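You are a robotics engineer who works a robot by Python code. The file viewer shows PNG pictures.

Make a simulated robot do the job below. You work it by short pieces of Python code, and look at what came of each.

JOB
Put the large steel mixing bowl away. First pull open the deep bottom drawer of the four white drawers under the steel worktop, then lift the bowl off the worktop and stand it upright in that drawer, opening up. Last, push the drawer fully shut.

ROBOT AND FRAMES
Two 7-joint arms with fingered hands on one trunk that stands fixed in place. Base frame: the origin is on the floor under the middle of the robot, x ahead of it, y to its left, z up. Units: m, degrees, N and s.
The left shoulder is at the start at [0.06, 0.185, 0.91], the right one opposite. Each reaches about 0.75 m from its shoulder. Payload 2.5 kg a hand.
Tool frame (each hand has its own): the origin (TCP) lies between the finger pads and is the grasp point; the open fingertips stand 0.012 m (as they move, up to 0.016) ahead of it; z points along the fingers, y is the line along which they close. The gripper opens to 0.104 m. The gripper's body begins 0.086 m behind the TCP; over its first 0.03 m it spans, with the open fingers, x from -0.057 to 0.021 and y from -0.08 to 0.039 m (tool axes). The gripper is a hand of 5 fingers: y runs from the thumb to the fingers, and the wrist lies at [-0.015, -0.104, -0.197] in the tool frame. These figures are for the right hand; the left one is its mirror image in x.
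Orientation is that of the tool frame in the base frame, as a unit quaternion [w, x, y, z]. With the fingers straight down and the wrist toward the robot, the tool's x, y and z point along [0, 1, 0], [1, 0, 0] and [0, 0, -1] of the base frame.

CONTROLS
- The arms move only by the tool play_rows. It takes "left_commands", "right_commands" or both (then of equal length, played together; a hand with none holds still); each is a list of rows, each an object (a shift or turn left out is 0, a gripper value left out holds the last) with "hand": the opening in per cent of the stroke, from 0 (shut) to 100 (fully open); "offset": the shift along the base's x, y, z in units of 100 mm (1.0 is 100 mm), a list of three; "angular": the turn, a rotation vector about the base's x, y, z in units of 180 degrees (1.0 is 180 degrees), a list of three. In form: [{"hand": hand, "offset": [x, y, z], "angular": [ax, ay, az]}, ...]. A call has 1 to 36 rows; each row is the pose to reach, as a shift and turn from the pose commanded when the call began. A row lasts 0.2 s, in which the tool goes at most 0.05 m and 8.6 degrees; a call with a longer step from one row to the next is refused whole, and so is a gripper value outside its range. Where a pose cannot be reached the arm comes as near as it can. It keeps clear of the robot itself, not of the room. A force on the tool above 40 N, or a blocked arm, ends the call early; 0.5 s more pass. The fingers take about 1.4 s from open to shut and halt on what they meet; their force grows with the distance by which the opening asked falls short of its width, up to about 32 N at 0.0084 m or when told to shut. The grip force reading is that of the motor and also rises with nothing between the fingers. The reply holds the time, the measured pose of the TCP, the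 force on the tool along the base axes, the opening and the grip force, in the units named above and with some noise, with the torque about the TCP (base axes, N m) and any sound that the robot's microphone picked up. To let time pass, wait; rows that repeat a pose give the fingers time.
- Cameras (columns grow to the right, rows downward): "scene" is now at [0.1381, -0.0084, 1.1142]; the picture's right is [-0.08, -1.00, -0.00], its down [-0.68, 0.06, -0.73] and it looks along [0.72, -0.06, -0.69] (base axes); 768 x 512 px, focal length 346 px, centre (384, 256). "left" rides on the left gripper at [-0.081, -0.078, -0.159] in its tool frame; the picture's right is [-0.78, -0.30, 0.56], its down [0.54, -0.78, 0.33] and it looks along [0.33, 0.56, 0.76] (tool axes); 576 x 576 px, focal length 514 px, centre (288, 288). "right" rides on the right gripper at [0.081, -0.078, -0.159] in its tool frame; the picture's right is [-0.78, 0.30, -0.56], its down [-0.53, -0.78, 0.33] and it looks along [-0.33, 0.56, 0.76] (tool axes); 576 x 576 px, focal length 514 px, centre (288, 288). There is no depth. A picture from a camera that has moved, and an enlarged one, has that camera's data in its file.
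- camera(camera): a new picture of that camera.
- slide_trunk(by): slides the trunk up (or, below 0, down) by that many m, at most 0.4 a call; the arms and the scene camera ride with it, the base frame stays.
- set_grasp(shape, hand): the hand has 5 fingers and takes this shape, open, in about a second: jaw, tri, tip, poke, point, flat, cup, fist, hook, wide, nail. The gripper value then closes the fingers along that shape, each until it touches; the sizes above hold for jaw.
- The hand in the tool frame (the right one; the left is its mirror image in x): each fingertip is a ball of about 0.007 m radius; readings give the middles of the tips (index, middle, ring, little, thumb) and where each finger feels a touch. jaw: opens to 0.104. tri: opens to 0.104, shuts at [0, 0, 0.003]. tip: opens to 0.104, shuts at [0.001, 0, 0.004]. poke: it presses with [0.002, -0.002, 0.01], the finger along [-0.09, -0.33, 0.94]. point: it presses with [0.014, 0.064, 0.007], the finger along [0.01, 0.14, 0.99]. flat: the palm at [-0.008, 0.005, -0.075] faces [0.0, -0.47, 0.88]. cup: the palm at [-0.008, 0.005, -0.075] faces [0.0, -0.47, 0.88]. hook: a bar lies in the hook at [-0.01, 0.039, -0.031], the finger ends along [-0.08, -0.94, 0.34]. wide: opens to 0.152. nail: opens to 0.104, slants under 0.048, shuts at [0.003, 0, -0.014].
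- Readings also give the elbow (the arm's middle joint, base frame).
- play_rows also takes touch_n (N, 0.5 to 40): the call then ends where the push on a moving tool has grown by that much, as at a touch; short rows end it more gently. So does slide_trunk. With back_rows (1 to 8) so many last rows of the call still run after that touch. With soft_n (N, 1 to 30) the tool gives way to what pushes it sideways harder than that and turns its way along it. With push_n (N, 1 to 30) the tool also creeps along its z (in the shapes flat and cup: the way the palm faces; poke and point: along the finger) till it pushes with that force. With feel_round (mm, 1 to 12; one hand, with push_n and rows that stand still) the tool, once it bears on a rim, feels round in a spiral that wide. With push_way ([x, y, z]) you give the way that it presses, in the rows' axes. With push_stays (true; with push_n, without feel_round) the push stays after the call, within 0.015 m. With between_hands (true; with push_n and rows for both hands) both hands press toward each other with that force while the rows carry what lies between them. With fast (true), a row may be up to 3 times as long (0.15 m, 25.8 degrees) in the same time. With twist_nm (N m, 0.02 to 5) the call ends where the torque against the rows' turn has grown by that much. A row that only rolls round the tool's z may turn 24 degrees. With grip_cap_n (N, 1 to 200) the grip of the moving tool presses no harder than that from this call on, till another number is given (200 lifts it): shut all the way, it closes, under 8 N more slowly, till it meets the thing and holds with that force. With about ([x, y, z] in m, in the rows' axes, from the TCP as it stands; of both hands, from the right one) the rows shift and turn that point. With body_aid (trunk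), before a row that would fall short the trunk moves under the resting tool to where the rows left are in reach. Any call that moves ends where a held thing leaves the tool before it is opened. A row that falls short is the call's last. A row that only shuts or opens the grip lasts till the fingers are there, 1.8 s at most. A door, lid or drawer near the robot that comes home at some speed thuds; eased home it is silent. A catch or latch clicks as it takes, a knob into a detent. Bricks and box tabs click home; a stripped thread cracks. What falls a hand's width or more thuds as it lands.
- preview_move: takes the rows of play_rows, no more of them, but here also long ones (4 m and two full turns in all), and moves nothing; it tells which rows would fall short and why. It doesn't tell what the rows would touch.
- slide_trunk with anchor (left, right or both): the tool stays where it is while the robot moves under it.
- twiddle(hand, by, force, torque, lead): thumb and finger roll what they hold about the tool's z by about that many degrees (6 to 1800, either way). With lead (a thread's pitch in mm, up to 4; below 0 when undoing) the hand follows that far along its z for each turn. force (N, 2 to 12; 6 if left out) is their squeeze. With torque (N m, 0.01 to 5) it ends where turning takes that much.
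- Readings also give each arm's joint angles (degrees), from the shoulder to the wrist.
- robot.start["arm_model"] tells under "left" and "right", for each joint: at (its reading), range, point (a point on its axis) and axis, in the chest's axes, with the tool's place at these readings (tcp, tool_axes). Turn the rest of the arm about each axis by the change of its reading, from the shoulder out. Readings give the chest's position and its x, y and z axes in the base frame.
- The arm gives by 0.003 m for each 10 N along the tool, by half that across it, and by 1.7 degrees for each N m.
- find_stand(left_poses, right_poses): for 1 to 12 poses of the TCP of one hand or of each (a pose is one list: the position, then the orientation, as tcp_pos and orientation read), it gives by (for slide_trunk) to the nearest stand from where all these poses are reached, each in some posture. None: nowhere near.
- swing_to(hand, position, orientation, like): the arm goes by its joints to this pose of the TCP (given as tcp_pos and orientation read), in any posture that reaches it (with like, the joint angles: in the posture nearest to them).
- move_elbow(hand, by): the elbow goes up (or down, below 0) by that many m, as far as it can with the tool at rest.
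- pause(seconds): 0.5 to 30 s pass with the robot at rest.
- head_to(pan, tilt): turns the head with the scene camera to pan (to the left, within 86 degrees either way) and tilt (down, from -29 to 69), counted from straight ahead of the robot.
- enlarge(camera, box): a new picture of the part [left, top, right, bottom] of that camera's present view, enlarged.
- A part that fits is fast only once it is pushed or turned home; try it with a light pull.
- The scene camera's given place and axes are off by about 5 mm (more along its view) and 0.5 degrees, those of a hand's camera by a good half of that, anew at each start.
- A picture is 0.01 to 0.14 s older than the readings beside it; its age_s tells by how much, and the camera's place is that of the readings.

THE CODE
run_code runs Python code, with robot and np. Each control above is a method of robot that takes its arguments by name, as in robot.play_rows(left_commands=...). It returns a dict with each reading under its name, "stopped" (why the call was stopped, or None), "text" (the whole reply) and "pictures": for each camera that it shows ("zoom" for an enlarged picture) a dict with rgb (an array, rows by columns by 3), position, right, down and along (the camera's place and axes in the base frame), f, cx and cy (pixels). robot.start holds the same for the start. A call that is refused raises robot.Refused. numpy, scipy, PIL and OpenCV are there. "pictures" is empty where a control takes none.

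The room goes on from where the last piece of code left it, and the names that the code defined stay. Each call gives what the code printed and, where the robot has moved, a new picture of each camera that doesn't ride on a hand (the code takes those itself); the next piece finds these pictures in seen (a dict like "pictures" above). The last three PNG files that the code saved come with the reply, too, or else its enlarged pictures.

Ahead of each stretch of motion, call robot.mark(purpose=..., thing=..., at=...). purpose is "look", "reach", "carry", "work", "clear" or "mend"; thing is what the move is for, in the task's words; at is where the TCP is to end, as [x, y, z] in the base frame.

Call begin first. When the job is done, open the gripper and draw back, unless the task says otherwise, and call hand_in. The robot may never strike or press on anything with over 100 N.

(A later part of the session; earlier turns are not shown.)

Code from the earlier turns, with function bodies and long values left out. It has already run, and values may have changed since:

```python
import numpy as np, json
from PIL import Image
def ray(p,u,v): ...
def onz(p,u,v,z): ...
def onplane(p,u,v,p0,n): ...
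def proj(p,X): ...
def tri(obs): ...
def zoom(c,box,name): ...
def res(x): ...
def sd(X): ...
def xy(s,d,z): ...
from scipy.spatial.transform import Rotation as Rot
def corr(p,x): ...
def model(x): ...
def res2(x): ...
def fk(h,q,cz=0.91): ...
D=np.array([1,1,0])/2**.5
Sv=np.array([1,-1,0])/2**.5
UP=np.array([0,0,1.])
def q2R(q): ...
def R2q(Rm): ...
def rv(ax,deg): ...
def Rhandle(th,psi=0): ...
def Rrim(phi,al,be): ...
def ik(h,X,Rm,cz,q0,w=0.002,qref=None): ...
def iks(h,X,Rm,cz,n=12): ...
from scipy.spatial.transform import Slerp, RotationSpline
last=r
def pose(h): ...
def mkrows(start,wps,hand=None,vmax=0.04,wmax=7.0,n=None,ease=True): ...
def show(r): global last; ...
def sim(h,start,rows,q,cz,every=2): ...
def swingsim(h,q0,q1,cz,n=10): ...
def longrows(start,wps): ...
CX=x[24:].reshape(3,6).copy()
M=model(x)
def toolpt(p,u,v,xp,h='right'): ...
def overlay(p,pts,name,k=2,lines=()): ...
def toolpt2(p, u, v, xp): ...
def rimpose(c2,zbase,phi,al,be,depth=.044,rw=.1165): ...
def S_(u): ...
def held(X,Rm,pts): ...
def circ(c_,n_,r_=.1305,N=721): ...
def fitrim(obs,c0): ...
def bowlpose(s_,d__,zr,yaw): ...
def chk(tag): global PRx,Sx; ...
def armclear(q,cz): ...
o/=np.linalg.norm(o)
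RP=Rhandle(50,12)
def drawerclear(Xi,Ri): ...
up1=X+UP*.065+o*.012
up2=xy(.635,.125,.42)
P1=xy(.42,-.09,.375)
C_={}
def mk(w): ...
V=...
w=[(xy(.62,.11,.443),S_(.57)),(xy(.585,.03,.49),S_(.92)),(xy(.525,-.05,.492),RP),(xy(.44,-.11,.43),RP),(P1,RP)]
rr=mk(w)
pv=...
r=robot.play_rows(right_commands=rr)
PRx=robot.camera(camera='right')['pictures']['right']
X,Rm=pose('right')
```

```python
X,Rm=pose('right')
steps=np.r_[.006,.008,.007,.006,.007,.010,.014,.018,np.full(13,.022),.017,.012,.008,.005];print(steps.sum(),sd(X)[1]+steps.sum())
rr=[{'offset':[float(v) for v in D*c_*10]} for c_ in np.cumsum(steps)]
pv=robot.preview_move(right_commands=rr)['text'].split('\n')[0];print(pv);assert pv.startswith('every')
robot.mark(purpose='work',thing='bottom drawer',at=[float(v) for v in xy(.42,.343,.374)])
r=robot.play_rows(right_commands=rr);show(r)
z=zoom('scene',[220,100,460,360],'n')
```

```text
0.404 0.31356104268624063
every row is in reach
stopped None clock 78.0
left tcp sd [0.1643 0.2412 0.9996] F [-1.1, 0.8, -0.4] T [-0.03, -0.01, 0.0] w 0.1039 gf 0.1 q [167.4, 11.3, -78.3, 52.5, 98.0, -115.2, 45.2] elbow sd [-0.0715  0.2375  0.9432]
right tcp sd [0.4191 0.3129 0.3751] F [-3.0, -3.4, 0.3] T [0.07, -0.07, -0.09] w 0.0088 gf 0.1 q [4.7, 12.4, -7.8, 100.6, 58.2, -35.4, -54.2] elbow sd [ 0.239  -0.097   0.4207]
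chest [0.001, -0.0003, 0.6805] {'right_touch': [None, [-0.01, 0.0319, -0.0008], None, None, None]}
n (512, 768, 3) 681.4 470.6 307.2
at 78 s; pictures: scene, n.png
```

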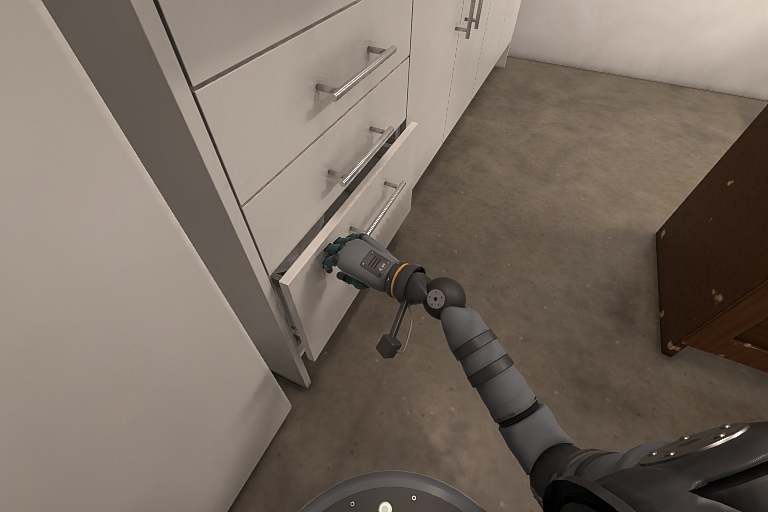

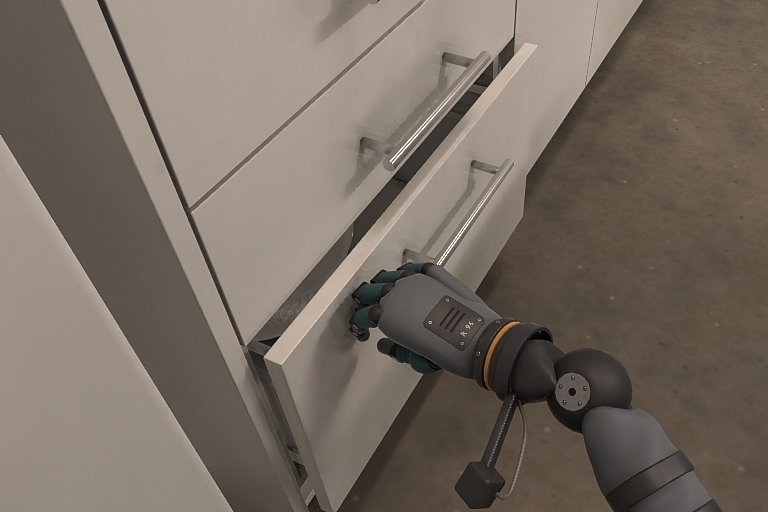

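```python
rr=[{'offset':[float(v) for v in D*c_*10]} for c_ in np.cumsum([.004,.005,.005,.005,.004,.003,.003,.002,.002,.002,.002])]
r=robot.play_rows(right_commands=rr,touch_n=7);show(r);print([l for l in r['text'].split('\n') if not l.startswith(('left','right','chest'))])
z=zoom('scene',[220,100,460,360],'n')
zc=corr(z,CX[0]);overlay(zc,[M['h4 near end'],M['h4 far end'],M['h3 near end'],M['h3 far end'],M['h4 far post'],M['bot'],M['seam34']],'n.png')
```

```text
stopped stopped in row 11 (right hand): the force on the tool changed by as much as was asked; the commanded pose now lies on the row's line, as far along as the tool got clock 81.0
left tcp sd [0.1644 0.2413 0.9995] F [-0.2, 0.8, 0.1] T [-0.04, 0.02, 0.01] w 0.1039 gf 0.0 q [167.4, 11.3, -78.3, 52.5, 98.0, -115.2, 45.2] elbow sd [-0.0715  0.2375  0.9432]
right tcp sd [0.4197 0.3481 0.3754] F [-3.5, -5.3, 0.1] T [0.09, -0.08, -0.08] w 0.0089 gf 0.1 q [11.4, 13.6, -15.7, 94.4, 54.1, -29.5, -47.5] elbow sd [ 0.2642 -0.0799  0.4244]
chest [0.0011, -0.0004, 0.6805] {'right_touch': [None, [-0.0093, 0.0303, -0.0006], None, None, None], 'heard': 'click'}
['clock: 81.0', 'trunk travel left (down, up): [-0.236, 0.614]', 'head pan, tilt: [-20.1, 50.0]', 'heard: click', "stopped in row 11 (right hand): the force on the tool changed by as much as was asked; the commanded pose now lies on the row's line, as far along as the tool got"]
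n (512, 768, 3) 681.4 470.6 307.2
at 81 s; pictures: scene, n.png
```

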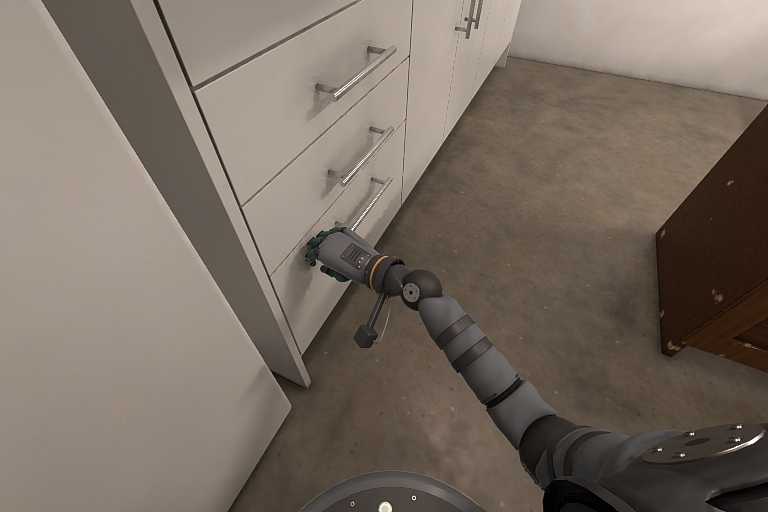

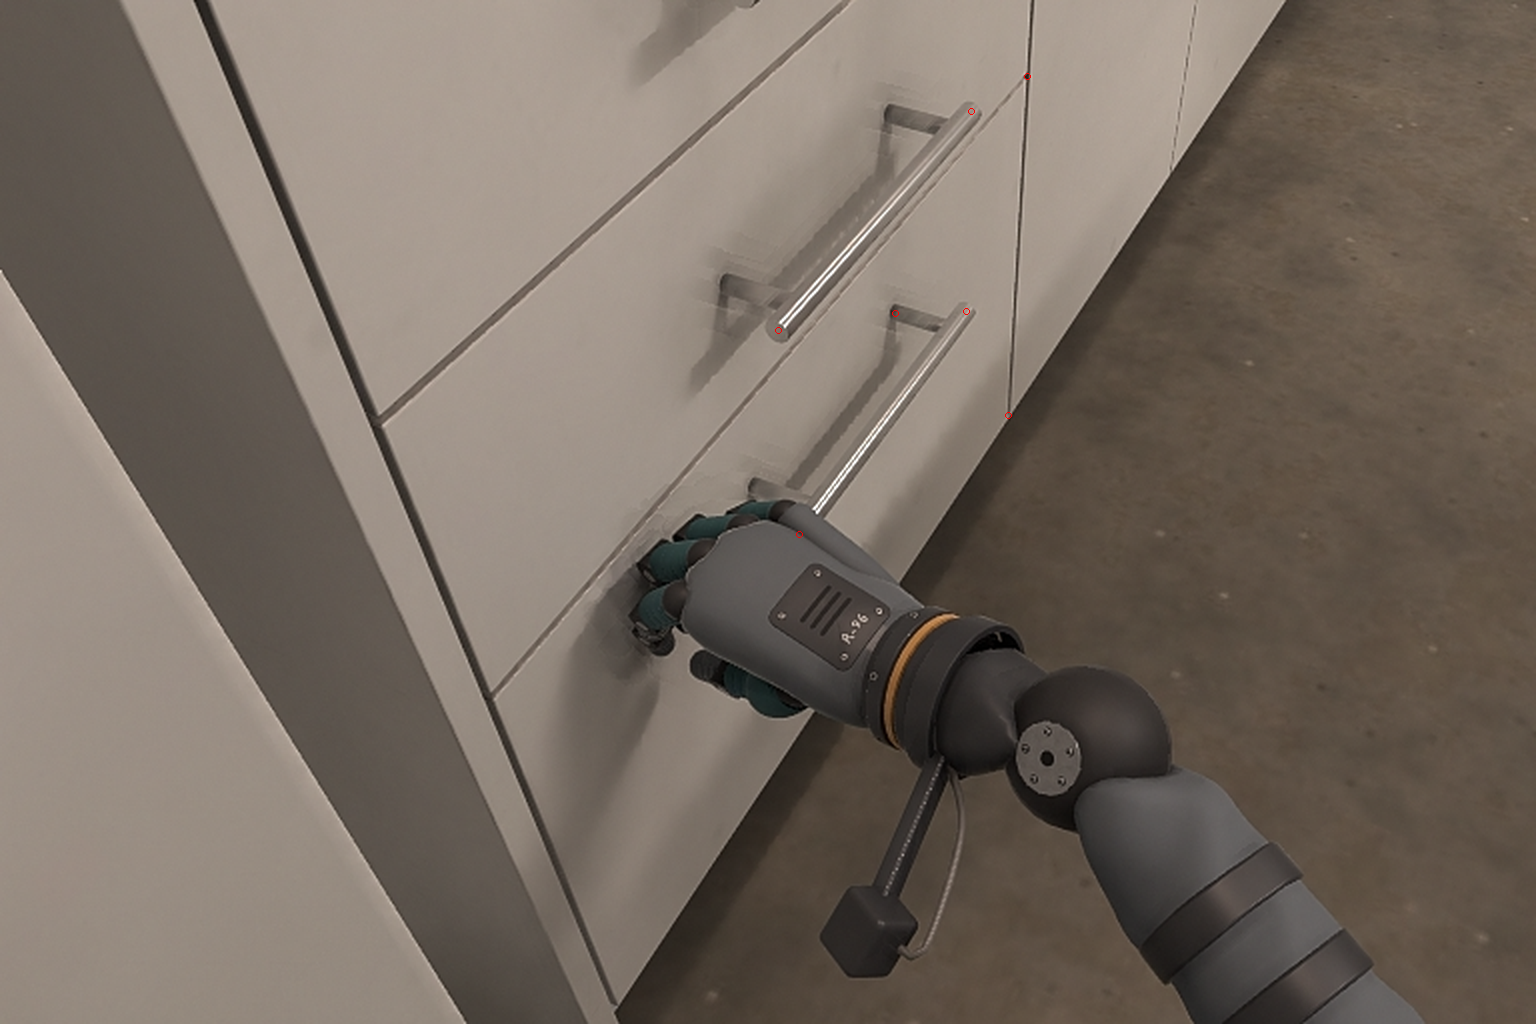

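```python
X,Rm=pose('right');E=X-D*.17+UP*.02+Sv*.02
rr=mkrows((X,Rm),[(E,Rm)],vmax=.025)
for i,row in enumerate(rr): row['hand']=float(8 if i<2 else min(100,8+92*(i-1)/(len(rr)-2)))
print(robot.preview_move(right_commands=rr)['text'].split('\n')[0])
robot.mark(purpose='clear',thing='bottom drawer',at=[float(v) for v in E])
r=robot.play_rows(right_commands=rr);show(r)
z=zoom('scene',[220,100,460,360],'n')
overlay(corr(z,CX[0]),[M['h4 near end'],M['h4 far end'],M['h3 near end'],M['h3 far end'],M['h4 far post'],M['h4 near post'],M['bot'],M['seam34']],'n.png')
Image.fromarray(robot.camera(camera='left')['pictures']['left']['rgb']).save('l13.png')
```

```text
every row is in reach
stopped None clock 83.9
left tcp sd [0.1645 0.2413 0.9994] F [-0.6, 0.6, -0.5] T [-0.03, 0.01, -0.02] w 0.1039 gf 0.0 q [167.3, 11.5, -78.2, 52.8, 98.0, -115.2, 45.3] elbow sd [-0.0715  0.2375  0.9432]
right tcp sd [0.4397 0.1795 0.3941] F [-0.6, -0.9, 0.4] T [0.01, 0.0, 0.02] w 0.0978 gf 0.1 q [-16.4, 37.4, 3.5, 114.4, 89.5, -28.5, -63.5] elbow sd [ 0.2612 -0.2349  0.4725]
chest [0.0008, -0.0006, 0.6806] {}
n (512, 768, 3) 681.4 470.6 307.2
at 85 s; pictures: scene, n.png, l13.png
```

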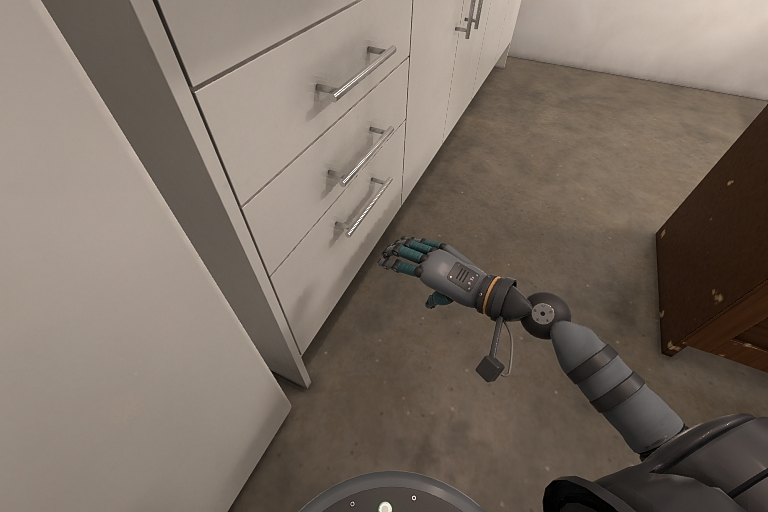

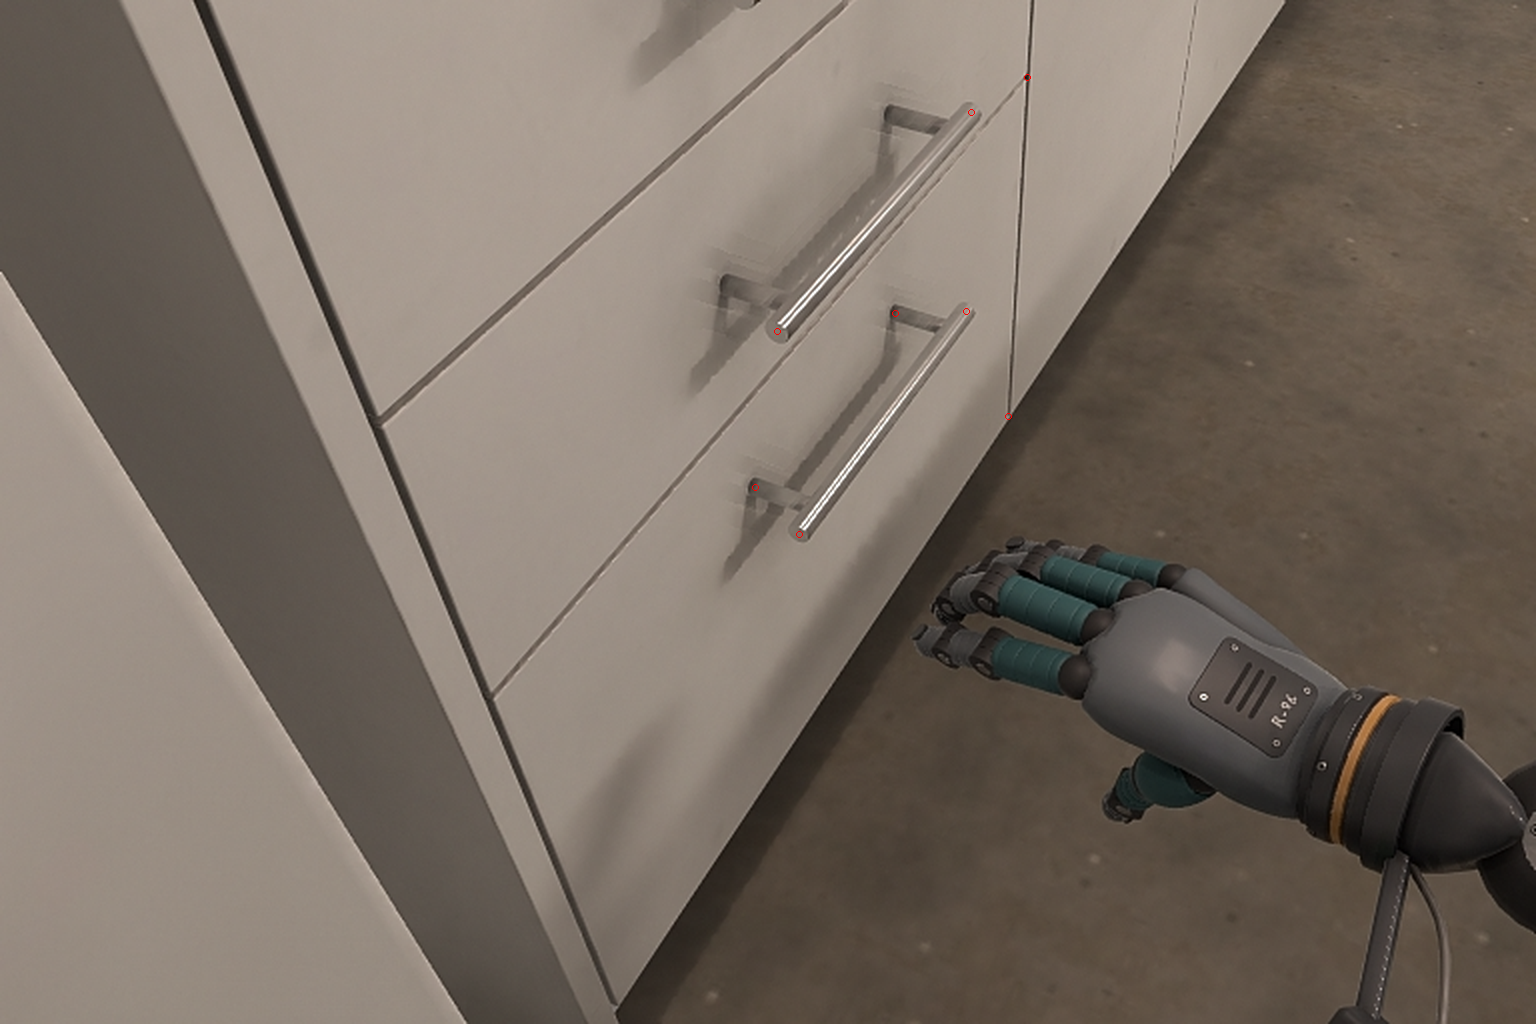

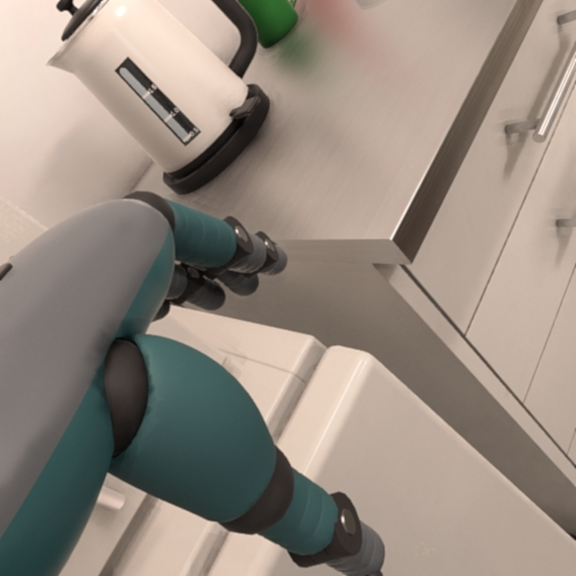

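Request:
hand_in()

```text
Handed in.
```

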